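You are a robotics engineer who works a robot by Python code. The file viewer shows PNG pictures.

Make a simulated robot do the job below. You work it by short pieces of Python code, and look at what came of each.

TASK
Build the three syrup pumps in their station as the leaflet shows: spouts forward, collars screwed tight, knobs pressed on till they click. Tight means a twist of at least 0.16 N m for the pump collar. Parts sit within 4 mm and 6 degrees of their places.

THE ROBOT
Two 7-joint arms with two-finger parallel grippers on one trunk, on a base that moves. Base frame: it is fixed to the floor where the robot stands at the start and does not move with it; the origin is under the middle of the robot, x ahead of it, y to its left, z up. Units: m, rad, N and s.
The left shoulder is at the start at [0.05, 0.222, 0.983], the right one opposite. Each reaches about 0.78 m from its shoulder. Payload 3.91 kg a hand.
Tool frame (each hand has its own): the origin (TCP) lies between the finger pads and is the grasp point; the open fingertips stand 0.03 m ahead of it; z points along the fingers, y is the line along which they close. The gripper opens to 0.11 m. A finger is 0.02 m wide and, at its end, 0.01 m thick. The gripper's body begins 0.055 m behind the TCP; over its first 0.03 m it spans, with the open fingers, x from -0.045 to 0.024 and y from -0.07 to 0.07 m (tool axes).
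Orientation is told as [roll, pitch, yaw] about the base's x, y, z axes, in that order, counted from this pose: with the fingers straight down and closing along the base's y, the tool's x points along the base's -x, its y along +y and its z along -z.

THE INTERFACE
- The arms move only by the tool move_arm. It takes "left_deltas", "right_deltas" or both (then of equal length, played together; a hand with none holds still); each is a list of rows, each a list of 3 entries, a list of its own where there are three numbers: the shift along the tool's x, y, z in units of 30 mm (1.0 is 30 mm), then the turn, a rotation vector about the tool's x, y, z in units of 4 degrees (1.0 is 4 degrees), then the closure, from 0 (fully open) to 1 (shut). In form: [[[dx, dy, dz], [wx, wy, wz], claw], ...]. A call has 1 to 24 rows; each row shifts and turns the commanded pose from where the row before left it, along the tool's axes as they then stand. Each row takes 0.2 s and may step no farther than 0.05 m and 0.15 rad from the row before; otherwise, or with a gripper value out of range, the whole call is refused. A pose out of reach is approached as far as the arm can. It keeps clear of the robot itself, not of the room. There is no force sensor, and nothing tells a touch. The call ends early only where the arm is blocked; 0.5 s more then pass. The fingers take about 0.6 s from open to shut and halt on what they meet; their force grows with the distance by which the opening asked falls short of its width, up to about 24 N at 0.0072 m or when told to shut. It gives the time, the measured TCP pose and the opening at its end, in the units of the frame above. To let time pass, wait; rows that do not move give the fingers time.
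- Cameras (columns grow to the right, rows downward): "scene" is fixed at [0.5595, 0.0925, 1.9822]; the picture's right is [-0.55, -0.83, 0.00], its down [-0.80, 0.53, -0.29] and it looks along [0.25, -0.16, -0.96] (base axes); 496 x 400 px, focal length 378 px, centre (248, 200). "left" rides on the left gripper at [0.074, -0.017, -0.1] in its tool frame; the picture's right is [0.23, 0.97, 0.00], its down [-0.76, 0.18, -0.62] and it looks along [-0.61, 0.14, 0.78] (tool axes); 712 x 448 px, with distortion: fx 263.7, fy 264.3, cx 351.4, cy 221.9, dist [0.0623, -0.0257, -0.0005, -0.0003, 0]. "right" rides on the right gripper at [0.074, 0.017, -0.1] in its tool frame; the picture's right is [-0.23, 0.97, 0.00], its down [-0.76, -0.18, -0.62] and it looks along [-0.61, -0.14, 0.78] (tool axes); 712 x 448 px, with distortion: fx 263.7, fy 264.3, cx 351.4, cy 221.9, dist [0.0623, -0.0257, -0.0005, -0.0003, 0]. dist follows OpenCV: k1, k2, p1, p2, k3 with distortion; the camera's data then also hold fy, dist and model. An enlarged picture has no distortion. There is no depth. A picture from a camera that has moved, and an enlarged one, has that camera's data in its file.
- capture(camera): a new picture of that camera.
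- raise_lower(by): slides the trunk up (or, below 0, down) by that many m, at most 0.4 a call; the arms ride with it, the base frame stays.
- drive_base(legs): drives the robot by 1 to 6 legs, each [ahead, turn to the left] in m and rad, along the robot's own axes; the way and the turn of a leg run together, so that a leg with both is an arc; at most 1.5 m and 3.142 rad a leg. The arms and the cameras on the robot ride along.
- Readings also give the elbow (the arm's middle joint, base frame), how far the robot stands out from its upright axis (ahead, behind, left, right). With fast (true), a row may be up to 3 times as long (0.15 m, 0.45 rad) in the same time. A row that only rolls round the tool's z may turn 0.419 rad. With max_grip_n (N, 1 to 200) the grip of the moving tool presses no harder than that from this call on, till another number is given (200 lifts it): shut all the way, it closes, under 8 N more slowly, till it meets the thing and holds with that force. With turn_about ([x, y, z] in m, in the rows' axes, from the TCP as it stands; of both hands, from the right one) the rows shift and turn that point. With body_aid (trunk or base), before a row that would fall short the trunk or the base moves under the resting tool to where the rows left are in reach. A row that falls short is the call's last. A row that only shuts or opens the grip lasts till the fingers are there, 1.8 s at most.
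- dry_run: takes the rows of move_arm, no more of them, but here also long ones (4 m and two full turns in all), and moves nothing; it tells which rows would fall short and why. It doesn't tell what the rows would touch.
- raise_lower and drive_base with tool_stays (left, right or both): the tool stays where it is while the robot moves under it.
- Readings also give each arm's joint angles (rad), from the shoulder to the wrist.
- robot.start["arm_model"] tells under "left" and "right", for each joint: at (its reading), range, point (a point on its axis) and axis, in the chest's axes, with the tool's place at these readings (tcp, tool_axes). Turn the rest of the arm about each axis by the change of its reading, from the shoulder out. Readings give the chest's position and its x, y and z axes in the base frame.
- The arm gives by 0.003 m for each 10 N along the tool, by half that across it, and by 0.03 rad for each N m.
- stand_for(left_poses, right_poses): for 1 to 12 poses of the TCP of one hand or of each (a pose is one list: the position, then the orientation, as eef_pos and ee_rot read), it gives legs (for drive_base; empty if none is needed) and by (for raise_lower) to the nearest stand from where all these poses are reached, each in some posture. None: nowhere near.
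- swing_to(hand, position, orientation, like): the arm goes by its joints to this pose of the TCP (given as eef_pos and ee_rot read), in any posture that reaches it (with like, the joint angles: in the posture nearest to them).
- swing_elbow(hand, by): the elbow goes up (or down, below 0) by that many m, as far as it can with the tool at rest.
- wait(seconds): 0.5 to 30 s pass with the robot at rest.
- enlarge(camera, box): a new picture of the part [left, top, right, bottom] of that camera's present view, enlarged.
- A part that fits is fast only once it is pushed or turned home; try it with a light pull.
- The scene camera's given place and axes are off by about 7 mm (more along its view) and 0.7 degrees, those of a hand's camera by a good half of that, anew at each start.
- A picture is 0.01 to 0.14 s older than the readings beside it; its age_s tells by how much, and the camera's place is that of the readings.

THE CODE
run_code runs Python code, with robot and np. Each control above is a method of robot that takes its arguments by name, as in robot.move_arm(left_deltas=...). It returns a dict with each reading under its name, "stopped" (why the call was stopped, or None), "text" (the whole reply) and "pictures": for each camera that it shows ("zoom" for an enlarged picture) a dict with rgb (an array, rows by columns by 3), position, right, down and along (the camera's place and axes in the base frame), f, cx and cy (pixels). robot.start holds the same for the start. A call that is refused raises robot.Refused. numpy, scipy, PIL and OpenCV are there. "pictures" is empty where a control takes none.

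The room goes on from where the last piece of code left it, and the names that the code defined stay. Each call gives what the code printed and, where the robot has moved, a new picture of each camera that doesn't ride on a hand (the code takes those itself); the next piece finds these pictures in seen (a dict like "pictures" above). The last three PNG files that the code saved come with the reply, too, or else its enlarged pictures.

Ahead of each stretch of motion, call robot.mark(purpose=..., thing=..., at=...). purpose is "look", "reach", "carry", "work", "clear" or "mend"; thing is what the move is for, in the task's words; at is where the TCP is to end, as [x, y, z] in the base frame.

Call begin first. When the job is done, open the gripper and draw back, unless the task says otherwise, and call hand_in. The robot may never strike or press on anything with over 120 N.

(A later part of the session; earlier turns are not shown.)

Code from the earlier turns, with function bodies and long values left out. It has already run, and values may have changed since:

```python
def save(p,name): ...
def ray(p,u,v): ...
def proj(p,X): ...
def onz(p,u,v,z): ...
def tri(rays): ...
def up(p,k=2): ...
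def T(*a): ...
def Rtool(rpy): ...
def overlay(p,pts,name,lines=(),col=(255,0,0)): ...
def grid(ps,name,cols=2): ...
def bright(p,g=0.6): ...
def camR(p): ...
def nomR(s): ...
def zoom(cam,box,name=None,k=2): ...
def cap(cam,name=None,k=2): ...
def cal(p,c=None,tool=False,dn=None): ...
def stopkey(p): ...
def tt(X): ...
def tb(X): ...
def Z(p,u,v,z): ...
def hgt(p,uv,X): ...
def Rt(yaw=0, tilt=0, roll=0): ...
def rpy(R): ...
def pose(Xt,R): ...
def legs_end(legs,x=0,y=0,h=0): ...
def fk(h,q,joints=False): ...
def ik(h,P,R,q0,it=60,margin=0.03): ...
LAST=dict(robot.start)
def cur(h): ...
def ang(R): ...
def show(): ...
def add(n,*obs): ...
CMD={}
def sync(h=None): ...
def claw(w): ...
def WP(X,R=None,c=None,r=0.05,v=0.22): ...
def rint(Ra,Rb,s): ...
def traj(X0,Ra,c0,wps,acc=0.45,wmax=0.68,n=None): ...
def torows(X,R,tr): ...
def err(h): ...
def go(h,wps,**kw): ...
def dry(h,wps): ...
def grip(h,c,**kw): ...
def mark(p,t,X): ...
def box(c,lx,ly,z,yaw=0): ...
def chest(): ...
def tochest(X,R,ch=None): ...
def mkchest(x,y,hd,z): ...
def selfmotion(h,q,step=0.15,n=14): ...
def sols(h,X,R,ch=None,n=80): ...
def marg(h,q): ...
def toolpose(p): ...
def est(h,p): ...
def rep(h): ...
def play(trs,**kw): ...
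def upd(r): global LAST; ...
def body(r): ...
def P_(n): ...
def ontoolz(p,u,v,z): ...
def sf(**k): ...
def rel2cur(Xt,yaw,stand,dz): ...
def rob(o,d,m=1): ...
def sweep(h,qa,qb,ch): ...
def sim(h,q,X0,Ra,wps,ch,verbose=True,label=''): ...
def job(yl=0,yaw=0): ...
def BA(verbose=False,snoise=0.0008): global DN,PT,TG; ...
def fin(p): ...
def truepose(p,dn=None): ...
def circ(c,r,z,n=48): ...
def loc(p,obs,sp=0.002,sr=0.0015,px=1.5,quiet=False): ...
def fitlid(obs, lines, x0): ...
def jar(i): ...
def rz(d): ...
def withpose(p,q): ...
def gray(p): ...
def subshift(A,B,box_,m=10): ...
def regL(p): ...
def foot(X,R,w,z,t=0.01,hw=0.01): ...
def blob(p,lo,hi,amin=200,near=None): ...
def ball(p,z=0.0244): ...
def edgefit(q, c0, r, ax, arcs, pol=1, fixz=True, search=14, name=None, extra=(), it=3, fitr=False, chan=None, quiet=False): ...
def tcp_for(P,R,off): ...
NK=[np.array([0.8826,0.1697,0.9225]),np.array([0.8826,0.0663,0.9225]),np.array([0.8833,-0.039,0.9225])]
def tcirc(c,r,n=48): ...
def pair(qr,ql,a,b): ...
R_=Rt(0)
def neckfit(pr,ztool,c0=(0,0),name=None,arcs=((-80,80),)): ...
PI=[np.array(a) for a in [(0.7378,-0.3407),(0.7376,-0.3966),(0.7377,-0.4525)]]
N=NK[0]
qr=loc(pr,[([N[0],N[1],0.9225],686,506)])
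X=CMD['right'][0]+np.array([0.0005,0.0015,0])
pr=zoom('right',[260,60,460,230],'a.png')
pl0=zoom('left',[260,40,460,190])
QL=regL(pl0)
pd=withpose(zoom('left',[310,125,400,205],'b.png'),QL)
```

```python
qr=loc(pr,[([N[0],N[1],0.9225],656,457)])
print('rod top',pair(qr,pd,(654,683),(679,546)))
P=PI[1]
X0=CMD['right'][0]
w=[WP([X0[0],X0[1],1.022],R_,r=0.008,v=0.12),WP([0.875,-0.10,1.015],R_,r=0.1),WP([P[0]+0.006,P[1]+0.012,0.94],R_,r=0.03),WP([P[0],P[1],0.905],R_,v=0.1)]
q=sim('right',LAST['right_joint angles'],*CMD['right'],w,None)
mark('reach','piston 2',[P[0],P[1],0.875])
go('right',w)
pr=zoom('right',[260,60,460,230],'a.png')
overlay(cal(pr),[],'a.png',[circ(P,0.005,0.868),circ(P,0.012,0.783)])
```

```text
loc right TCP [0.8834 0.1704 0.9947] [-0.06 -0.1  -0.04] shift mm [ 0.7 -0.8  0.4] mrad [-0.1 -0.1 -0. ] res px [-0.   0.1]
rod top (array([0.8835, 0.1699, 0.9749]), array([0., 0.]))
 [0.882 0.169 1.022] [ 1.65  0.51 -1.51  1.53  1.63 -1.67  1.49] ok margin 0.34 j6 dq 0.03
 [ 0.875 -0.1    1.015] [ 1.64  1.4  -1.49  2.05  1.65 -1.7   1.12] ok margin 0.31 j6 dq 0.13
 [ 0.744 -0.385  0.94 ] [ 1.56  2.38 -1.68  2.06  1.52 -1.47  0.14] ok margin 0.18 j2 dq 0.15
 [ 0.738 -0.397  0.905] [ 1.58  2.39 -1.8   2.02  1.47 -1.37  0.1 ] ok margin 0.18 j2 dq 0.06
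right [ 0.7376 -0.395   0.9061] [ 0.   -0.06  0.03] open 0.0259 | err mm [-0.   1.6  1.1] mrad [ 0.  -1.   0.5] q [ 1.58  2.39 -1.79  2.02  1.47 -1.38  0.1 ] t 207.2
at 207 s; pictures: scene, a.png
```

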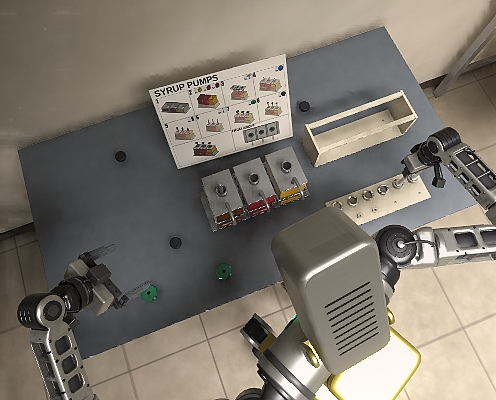

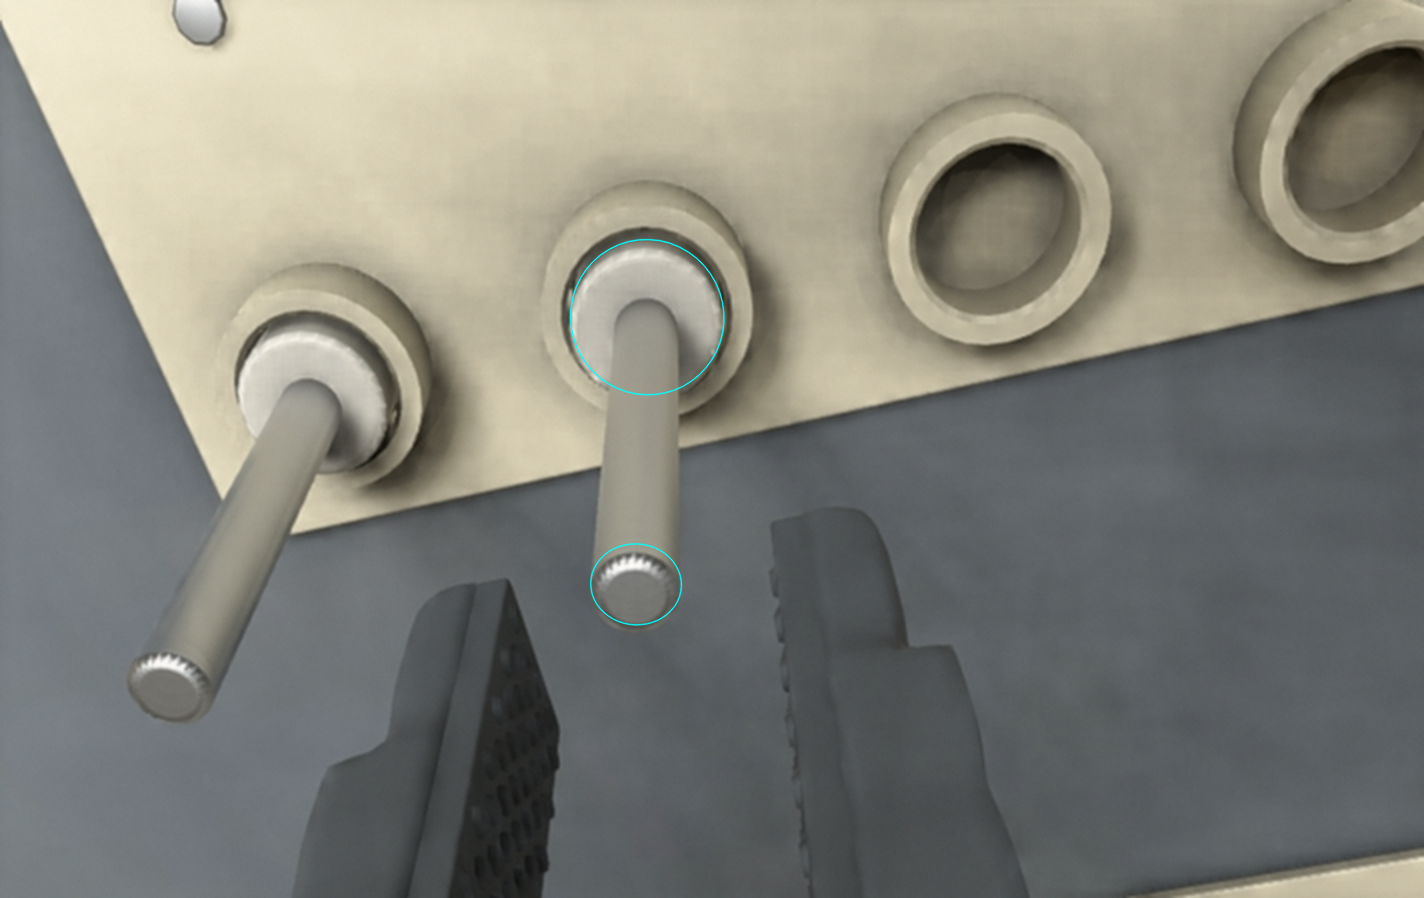

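```python
o=ontoolz(pr,636,594,0.0378); print(o)
go('right',[WP([P[0]-0.0002,P[1]-0.001,0.875],R_,v=0.08)])
grip('right',1.0,max_grip_n=18)
pr=zoom('right',[260,60,460,230],'a.png')
N=NK[1]
X0=CMD['right'][0]
w=[WP([X0[0],X0[1],0.903],R_,r=0.008,v=0.08),WP([0.84,-0.22,1.025],R_,r=0.06),WP([0.892,-0.06,1.06],R_,r=0.05),WP([N[0],N[1]-0.001,1.06],R_,r=0.012),WP([N[0]-0.0003,N[1]-0.0007,1.04],R_,v=0.05)]
dry('right',w)
```

```text
[ 0.0006 -0.0025  0.0378]
right [ 0.7389 -0.3967  0.8761] [ 0.   -0.06  0.03] open 0.0259 | err mm [1.5 0.9 1.1] mrad [ 0.  -1.   0.5] q [ 1.62  2.37 -1.91  1.99  1.41 -1.31  0.1 ] t 208.2
right [ 0.739  -0.3967  0.8765] [ 0.   -0.06  0.03] open 0.0091 | err mm [1.6 0.9 1.5] mrad [ 0.  -1.   0.5] q [ 1.62  2.37 -1.91  1.99  1.41 -1.31  0.11] t 209.2
17 rows: every row is in reach
at 209 s; pictures: scene, a.png
```

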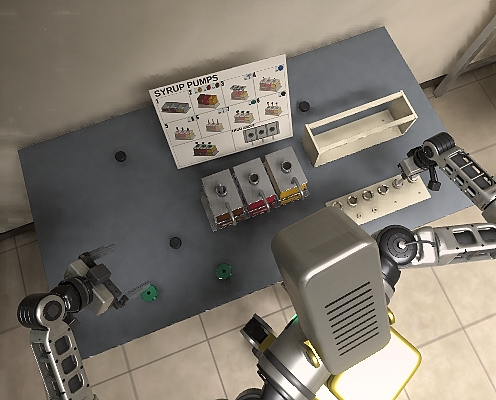

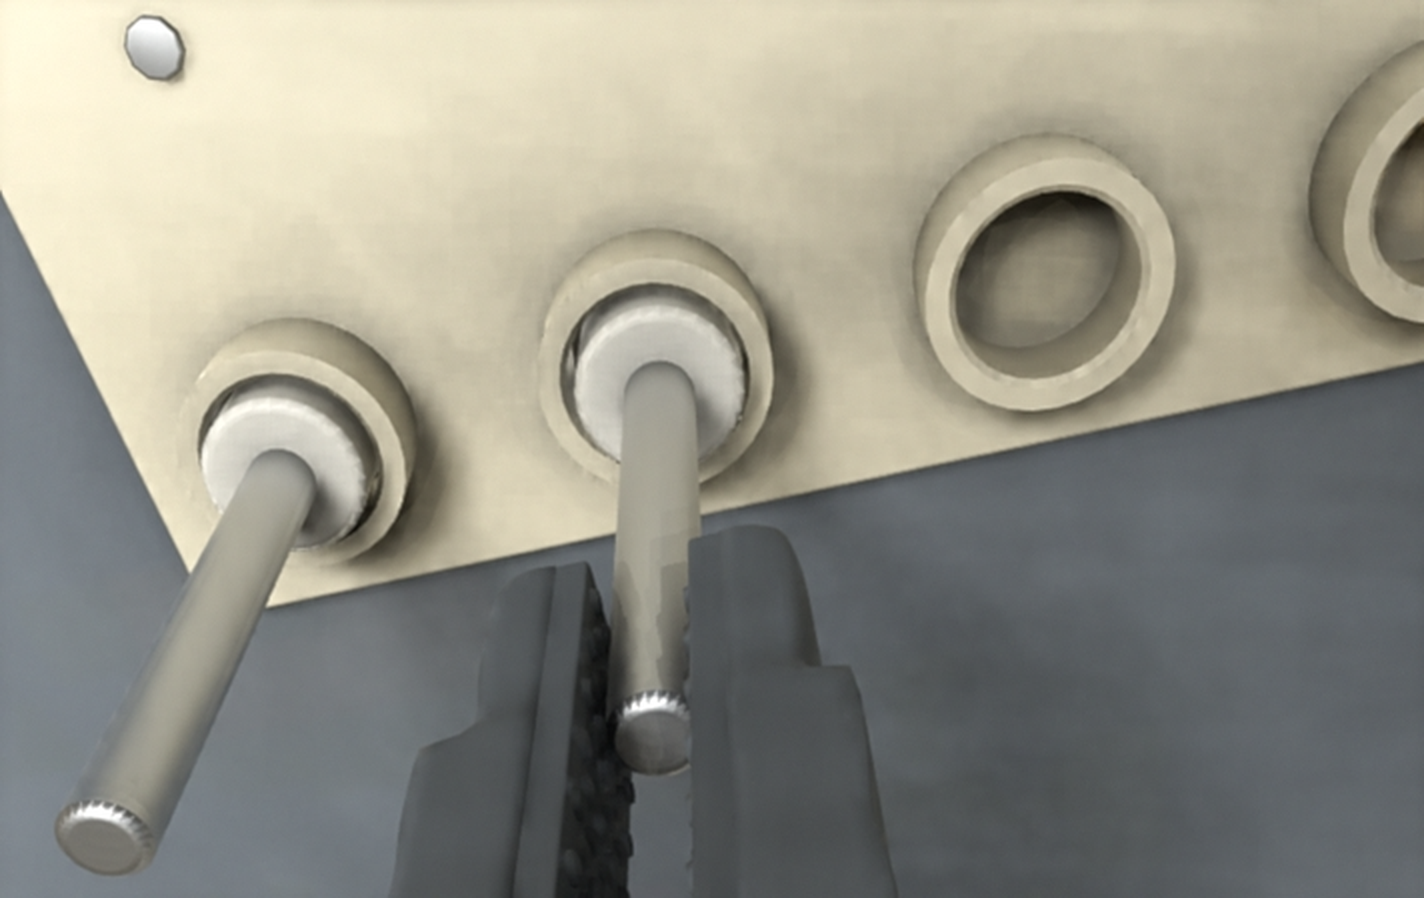

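```python
mark('carry','piston 2',[N[0],N[1],0.985])
w[-1]['X'][2]=1.041
go('right',w)
pr=zoom('right',[300,75,410,165],'a.png')
pl0=zoom('left',[260,40,460,190]); QL=regL(pl0)
pd=withpose(zoom('left',[300,135,370,185]),QL)
overlay(pd,[],'b.png',[circ(N,0.016,0.9225),circ(N,0.0125,0.9225),circ(N,0.012,0.929),circ(N,0.012,0.947)])
```

```text
right [0.8807 0.0652 1.0408] [-0.06 -0.11  0.08] open 0.009 | err mm [-1.6 -0.4 -0.2] mrad [-1.  -2.   1.5] q [ 1.64  0.84 -1.44  1.81  1.66 -1.74  1.44] t 212.9
left shift px [ 0.58 -0.7   0.98]
at 213 s; pictures: scene, a.png, b.png
```

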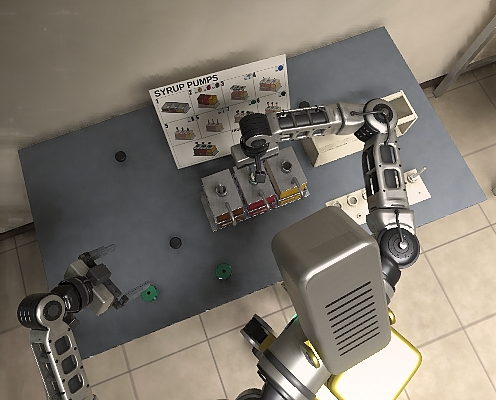

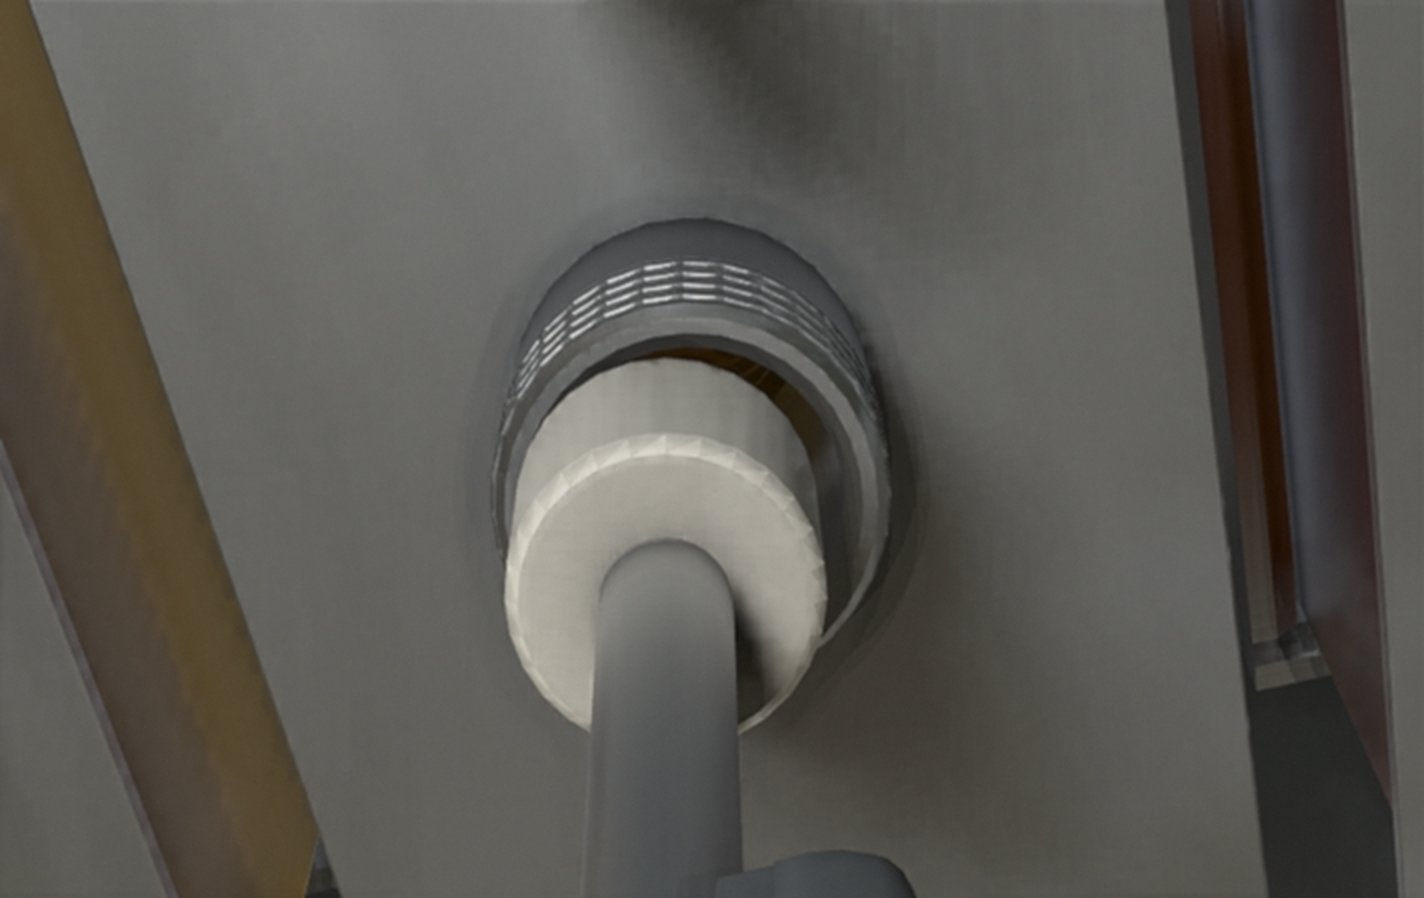

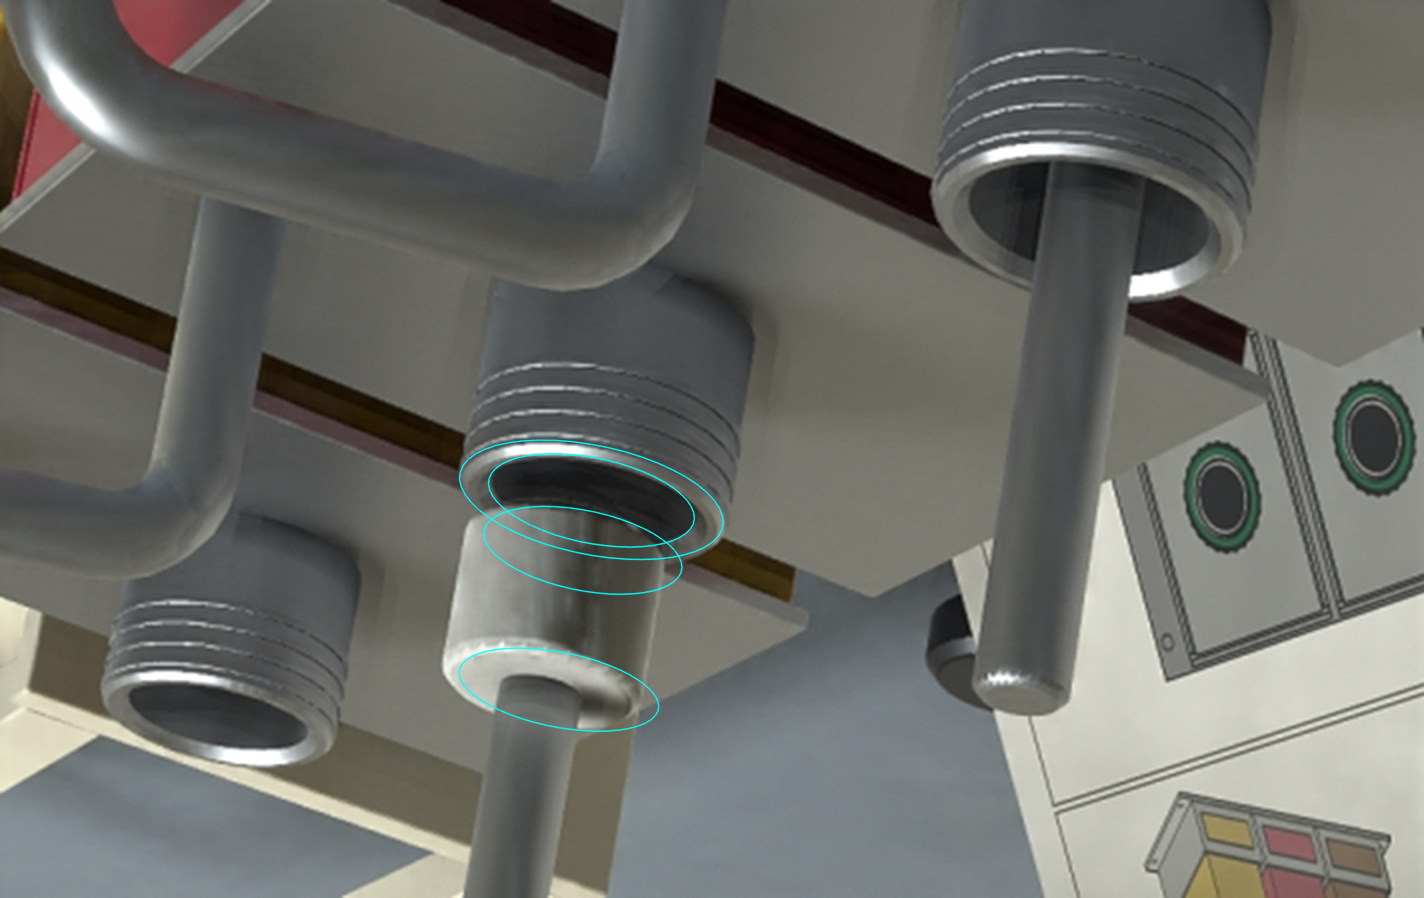

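```python
qr=loc(pr,[([N[0],N[1],0.9225],691,503)])
print('neck',pair(qr,pd,(691,503),(592,501)))
print('head top',pair(qr,pd,(666,597),(543,684)))
print('head bottom',pair(qr,pd,(666,507),(567,549)))
print(CMD['right'][0])
```

```text
loc right TCP [0.8812 0.065  1.0419] [-0.01 -0.03  0.06] shift mm [ 0.4 -2.4  0.3] mrad [-0.3 -0.1 -0.1] res px [-0.1  0. ]
neck (array([0.8827, 0.0663, 0.9225]), array([0.1, 0.1]))
head top (array([0.881 , 0.0649, 0.9463]), array([0.2, 0.2]))
head bottom (array([0.8807, 0.0649, 0.9288]), array([0.4, 0.4]))
[0.8823 0.0656 1.041 ]
at 213 s; pictures: none, as the robot has not moved
```

```python
X=np.array([0.8833,0.0666])
go('right',[WP([X[0],X[1],1.038],R_,v=0.015,r=0.001),WP([X[0],X[1],1.026],R_,v=0.025,r=0.002),WP([X[0]-0.0004,X[1]-0.0002,0.986],R_,v=0.05)])
pr=zoom('right',[260,60,460,230],'a.png')
pd=withpose(zoom('left',[300,135,370,185],'b.png'),QL)
```

```text
right [0.882  0.0687 0.9872] [-0.17 -0.17  0.08] open 0.0091 | err mm [-0.9  2.3  1.2] mrad [-3.  -3.   1.5] q [ 1.54  0.85 -1.48  1.82  1.56 -1.64  1.44] t 214.9
at 215 s; pictures: scene, a.png, b.png
```

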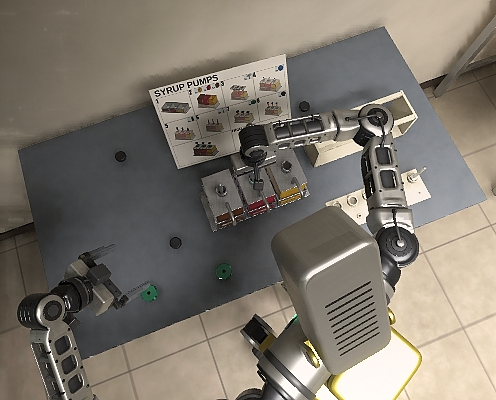

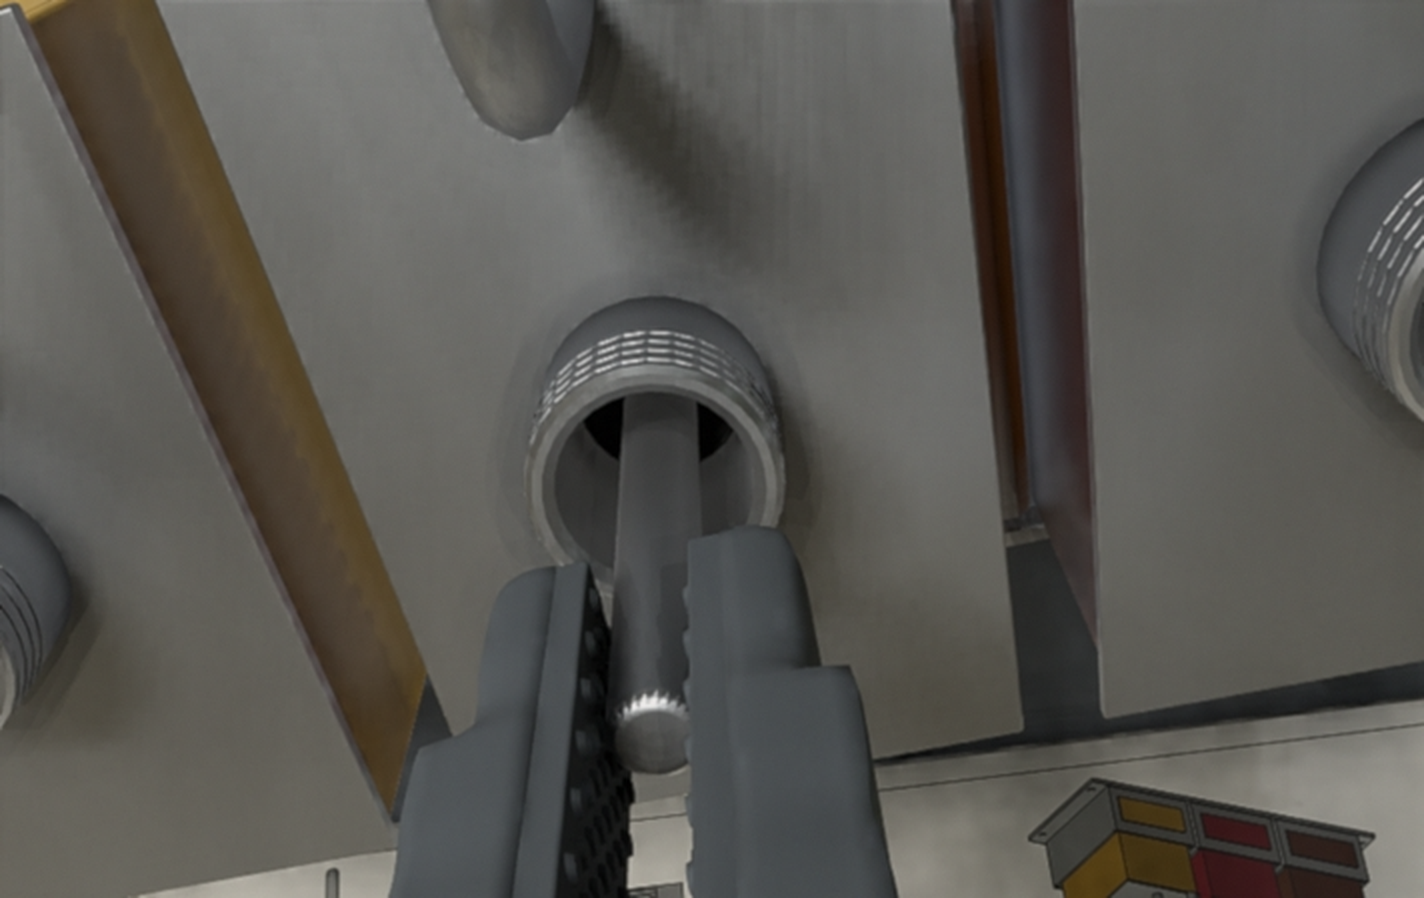

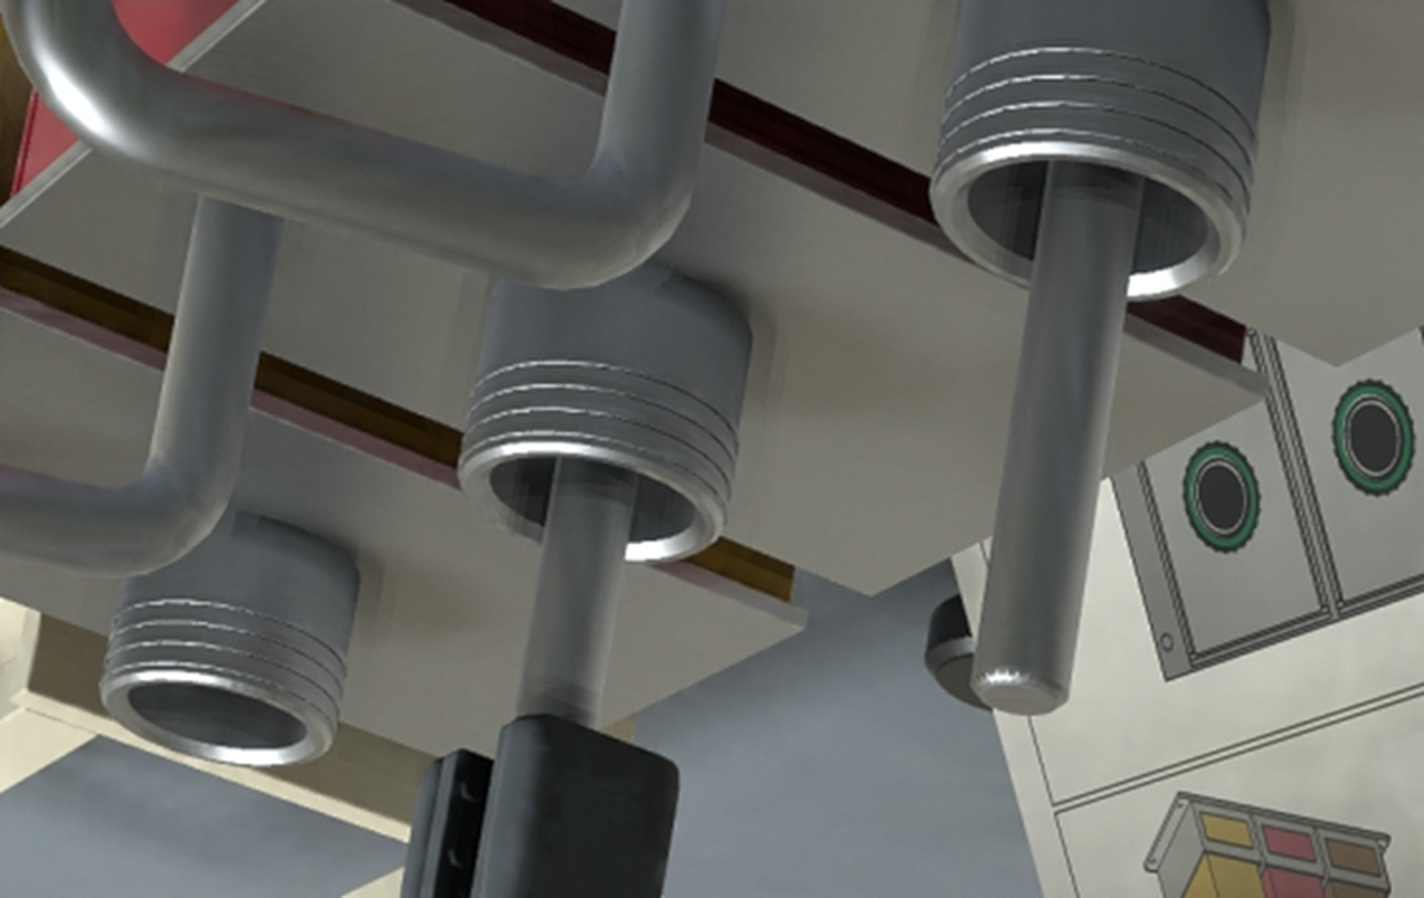

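```python
mark('clear','piston 2',CMD['right'][0])
grip('right',claw(0.026))
P=PI[2]
X0=CMD['right'][0]
w=[WP([X0[0],X0[1],1.022],R_,r=0.008,v=0.12),WP([0.865,-0.16,1.01],R_,r=0.1),WP([P[0]+0.006,P[1]+0.012,0.94],R_,r=0.03),WP([P[0]-0.0002,P[1]-0.001,0.905],R_,v=0.1)]
mark('reach','piston 3',[P[0],P[1],0.875])
go('right',w)
pr=zoom('right',[260,60,460,230],'a.png')
overlay(cal(pr),[],'a.png',[circ(P,0.005,0.868),circ(P,0.012,0.783)])
pl0=zoom('left',[260,40,460,190]); QL=regL(pl0)
pd=withpose(zoom('left',[290,130,380,195]),QL)
overlay(pd,[],'b.png',[circ(n,r,z) for n in NK for r,z in((0.016,0.9225),(0.005,0.9745))])
```

```text
right [0.8819 0.0688 0.9871] [-0.06  0.23  0.14] open 0.0262 | err mm [-1.   2.4  1.1] mrad [-1.   4.   2.5] q [ 1.53  0.85 -1.48  1.82  1.57 -1.64  1.43] t 215.4
right [ 0.7375 -0.4522  0.9049] [0.06 0.11 0.14] open 0.0262 | err mm [ 0.   1.3 -0.1] mrad [1.  2.  2.5] q [ 1.57  2.37 -1.78  1.82  1.52 -1.37 -0.09] t 219.2
left shift px [ 0.08 -1.4   0.98]
at 219 s; pictures: scene, a.png, b.png
```

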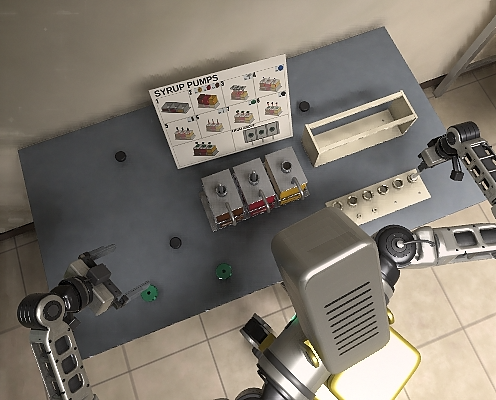

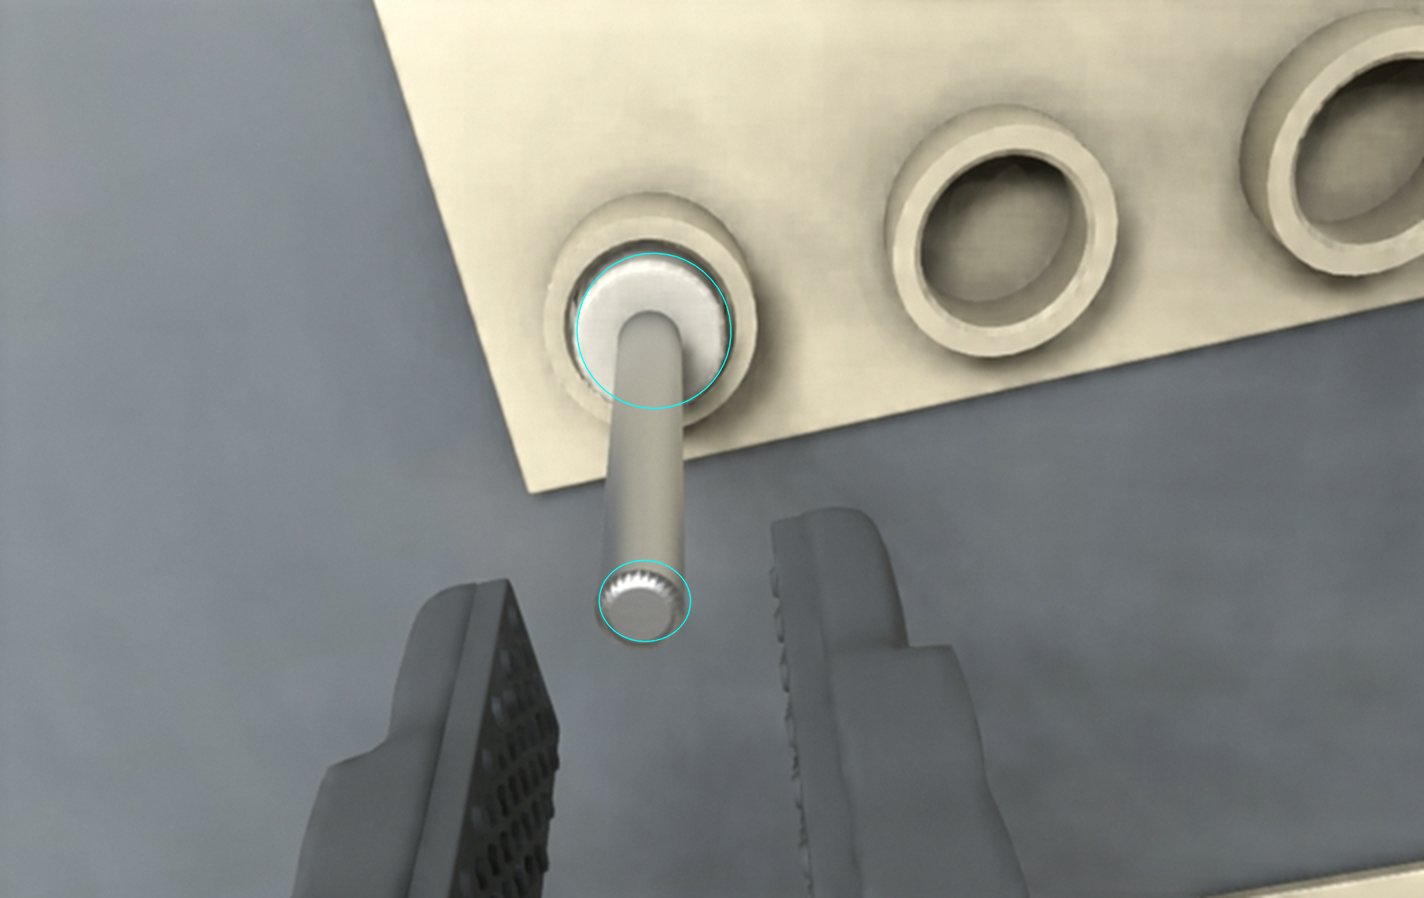

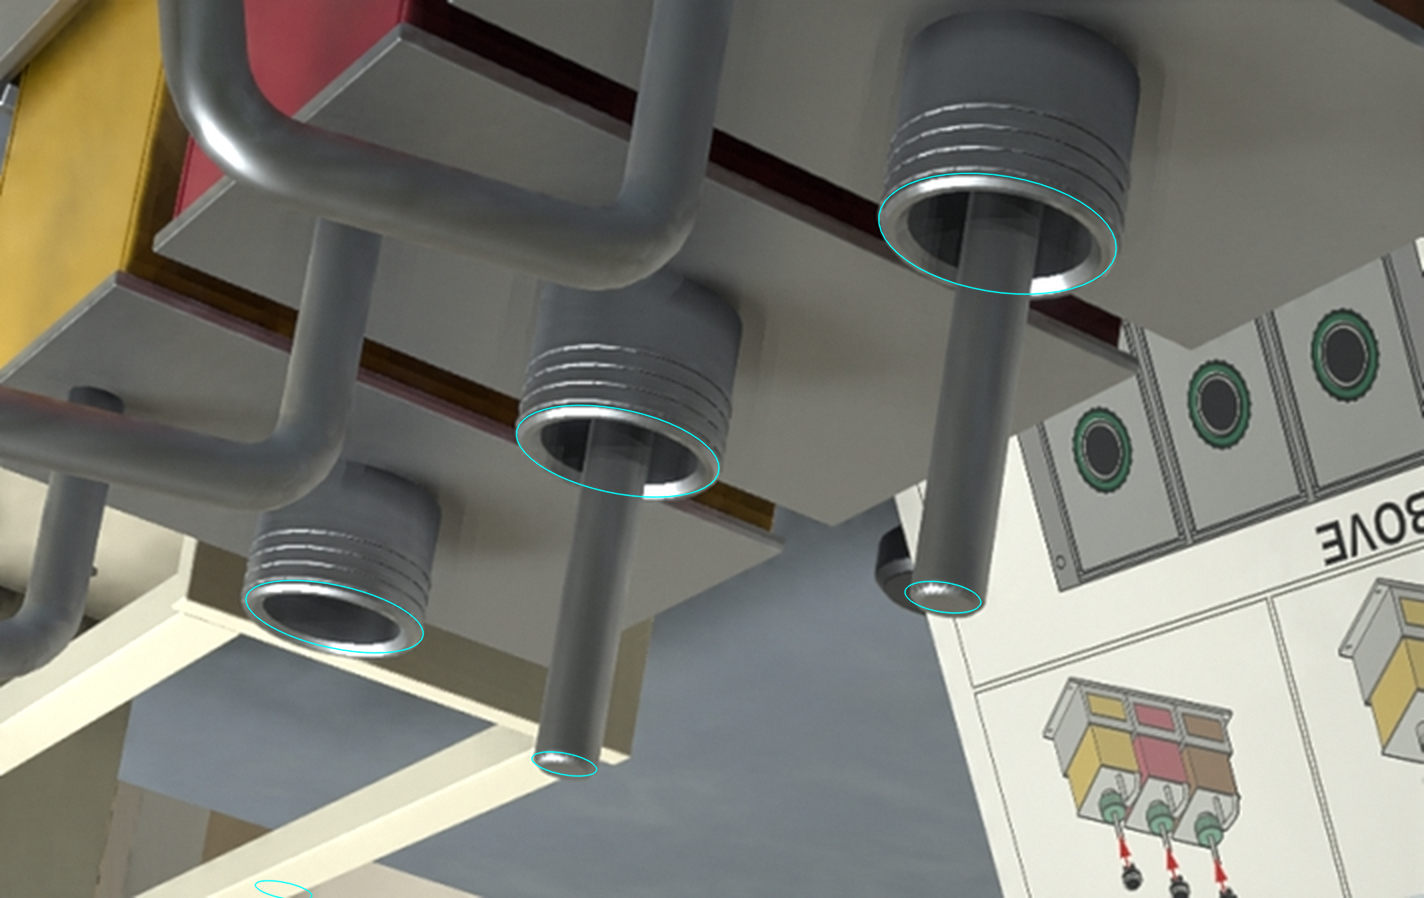

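```python
o=ontoolz(pr,641,610,0.0372); print(o)
go('right',[WP([P[0]+0.0002,P[1]-0.0017,0.875],R_,v=0.08)])
grip('right',1.0,max_grip_n=18)
pr=zoom('right',[260,60,460,230],'a.png')
N=NK[2]
X0=CMD['right'][0]
w=[WP([X0[0],X0[1],0.903],R_,r=0.008,v=0.08),WP([0.83,-0.23,1.025],R_,r=0.06),WP([N[0],N[1]-0.006,1.06],R_,r=0.014),WP([N[0]+0.0003,N[1],1.041],R_,v=0.05)]
dry('right',w)
```

```text
[-0.0011 -0.0024  0.0372]
right [ 0.7371 -0.4525  0.875 ] [-0.06  0.11  0.03] open 0.0262 | err mm [-0.8  1.7 -0. ] mrad [-1.   2.   0.5] q [ 1.59  2.35 -1.88  1.79  1.49 -1.29 -0.09] t 220.2
right [ 0.7372 -0.4526  0.875 ] [-0.06  0.11  0.03] open 0.0088 | err mm [-0.7  1.6 -0. ] mrad [-1.   2.   0.5] q [ 1.59  2.35 -1.88  1.79  1.49 -1.29 -0.09] t 221.6
15 rows: every row is in reach
at 222 s; pictures: scene, a.png
```

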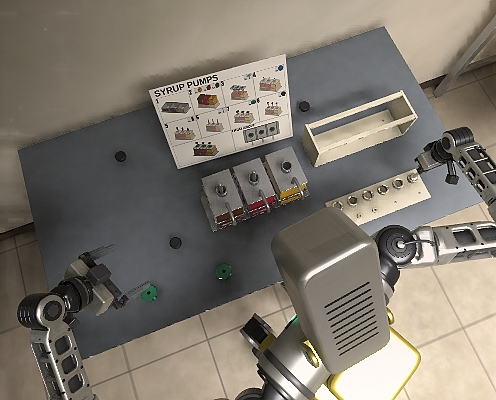

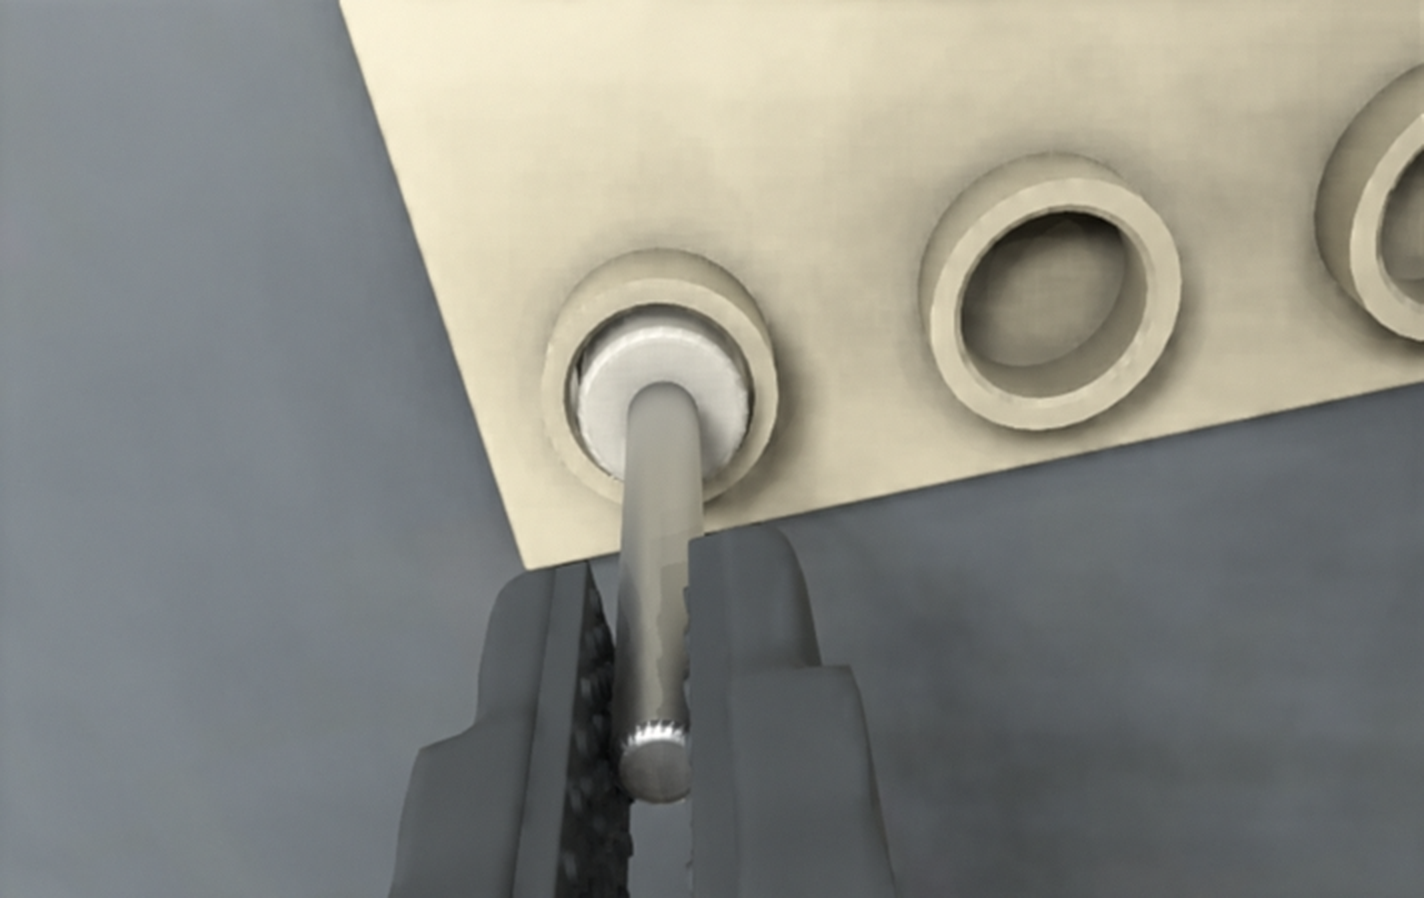

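```python
mark('carry','piston 3',[N[0],N[1],0.985])
w[-1]['X'][0]=N[0]-0.0008; w[-2]['X'][0]=N[0]-0.001
go('right',w)
pr=zoom('right',[300,75,410,165],'a.png')
pl0=zoom('left',[260,40,460,190]); QL=regL(pl0)
pd=withpose(zoom('left',[290,145,350,190]),QL)
overlay(pd,[],'b.png',[circ(N,0.016,0.9225),circ(N,0.0125,0.9225),circ(N,0.012,0.929),circ(N,0.012,0.947)])
```

```text
right [ 0.8832 -0.0396  1.04  ] [-0.17  0.11  0.03] open 0.0087 | err mm [ 0.7 -0.6 -1. ] mrad [-3.   2.   0.5] q [ 1.58  1.18 -1.35  1.96  1.66 -1.78  1.26] t 225.0
left shift px [ 0.05 -1.21  0.98]
at 225 s; pictures: scene, a.png, b.png
```

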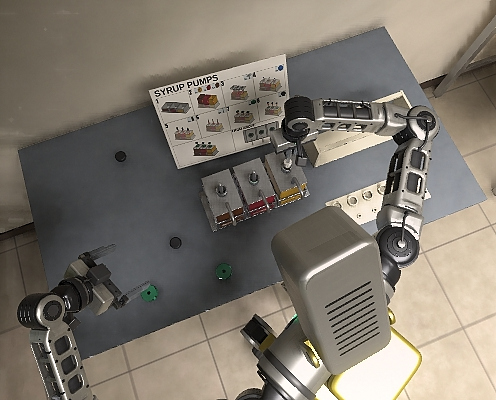

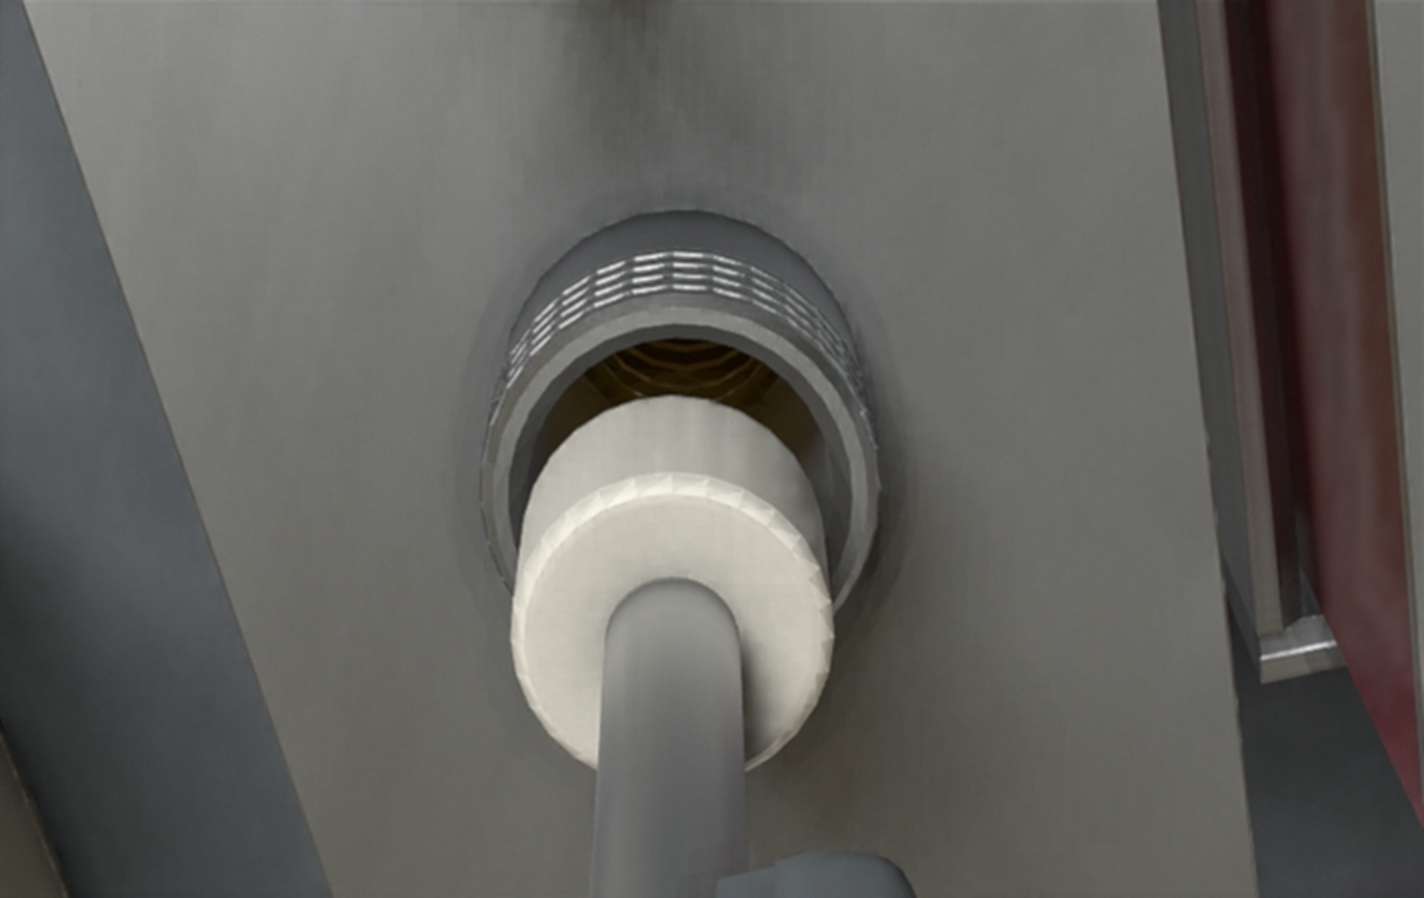

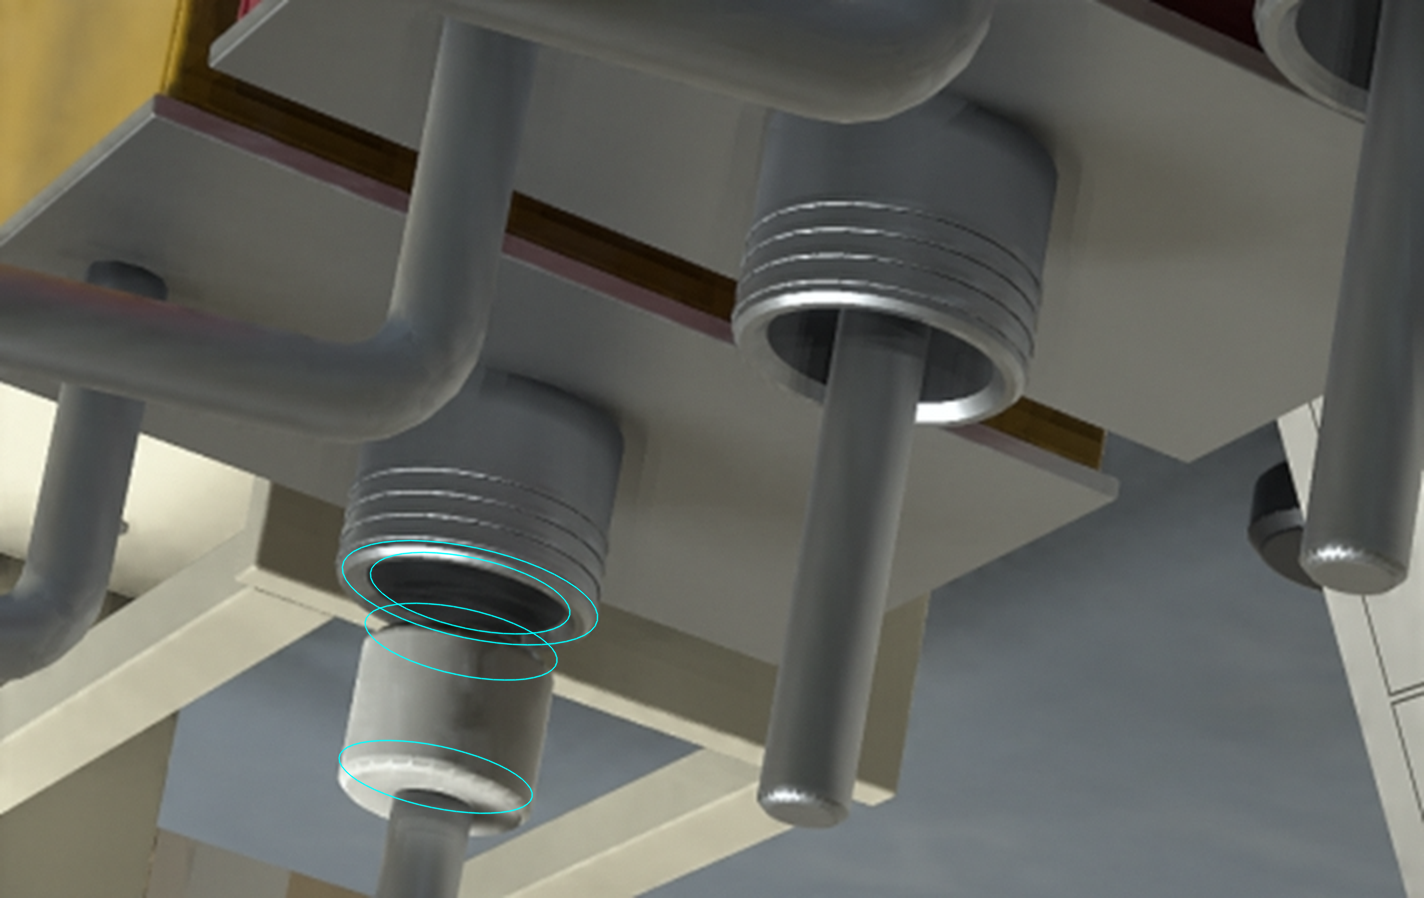

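```python
qr=loc(pr,[([N[0],N[1],0.9225],679,492)])
a=pair(qr,pd,(679,492),(469,594)); b=pair(qr,pd,(672,544),(458,660)); print(a,b,pair(qr,pd,(673,636),(433,796)))
d=np.clip(a[0][:2]-b[0][:2],-0.002,0.002); print(d)
X=CMD['right'][0][:2]+0.8*d
go('right',[WP([X[0],X[1],1.036],R_,v=0.02,r=0.001),WP([X[0],X[1],1.025],R_,v=0.025,r=0.002),WP([X[0],X[1],0.984],R_,v=0.05)])
pr=zoom('right',[260,60,460,230],'a.png')
pd=withpose(zoom('left',[290,145,350,190],'b.png'),QL)
```

```text
loc right TCP [ 0.8829 -0.0394  1.0422] [-0.04 -0.02 -0.01] shift mm [ 1.5 -0.4  0.5] mrad [-0.1 -0.2 -0. ] res px [-0.   0.1]
(array([ 0.8832, -0.039 ,  0.9226]), array([0., 0.])) (array([ 0.884 , -0.0398,  0.9312]), array([0.3, 0.3])) (array([ 0.8841, -0.0397,  0.9493]), array([0.4, 0.4]))
[-0.0007  0.0008]
right [ 0.8824 -0.037   0.9844] [-0.   -0.11 -0.03] open 0.0087 | err mm [0.5 1.4 0.4] mrad [-0.  -2.  -0.5] q [ 1.46  1.19 -1.4   2.    1.56 -1.65  1.26] t 227.1
at 227 s; pictures: scene, a.png, b.png
```

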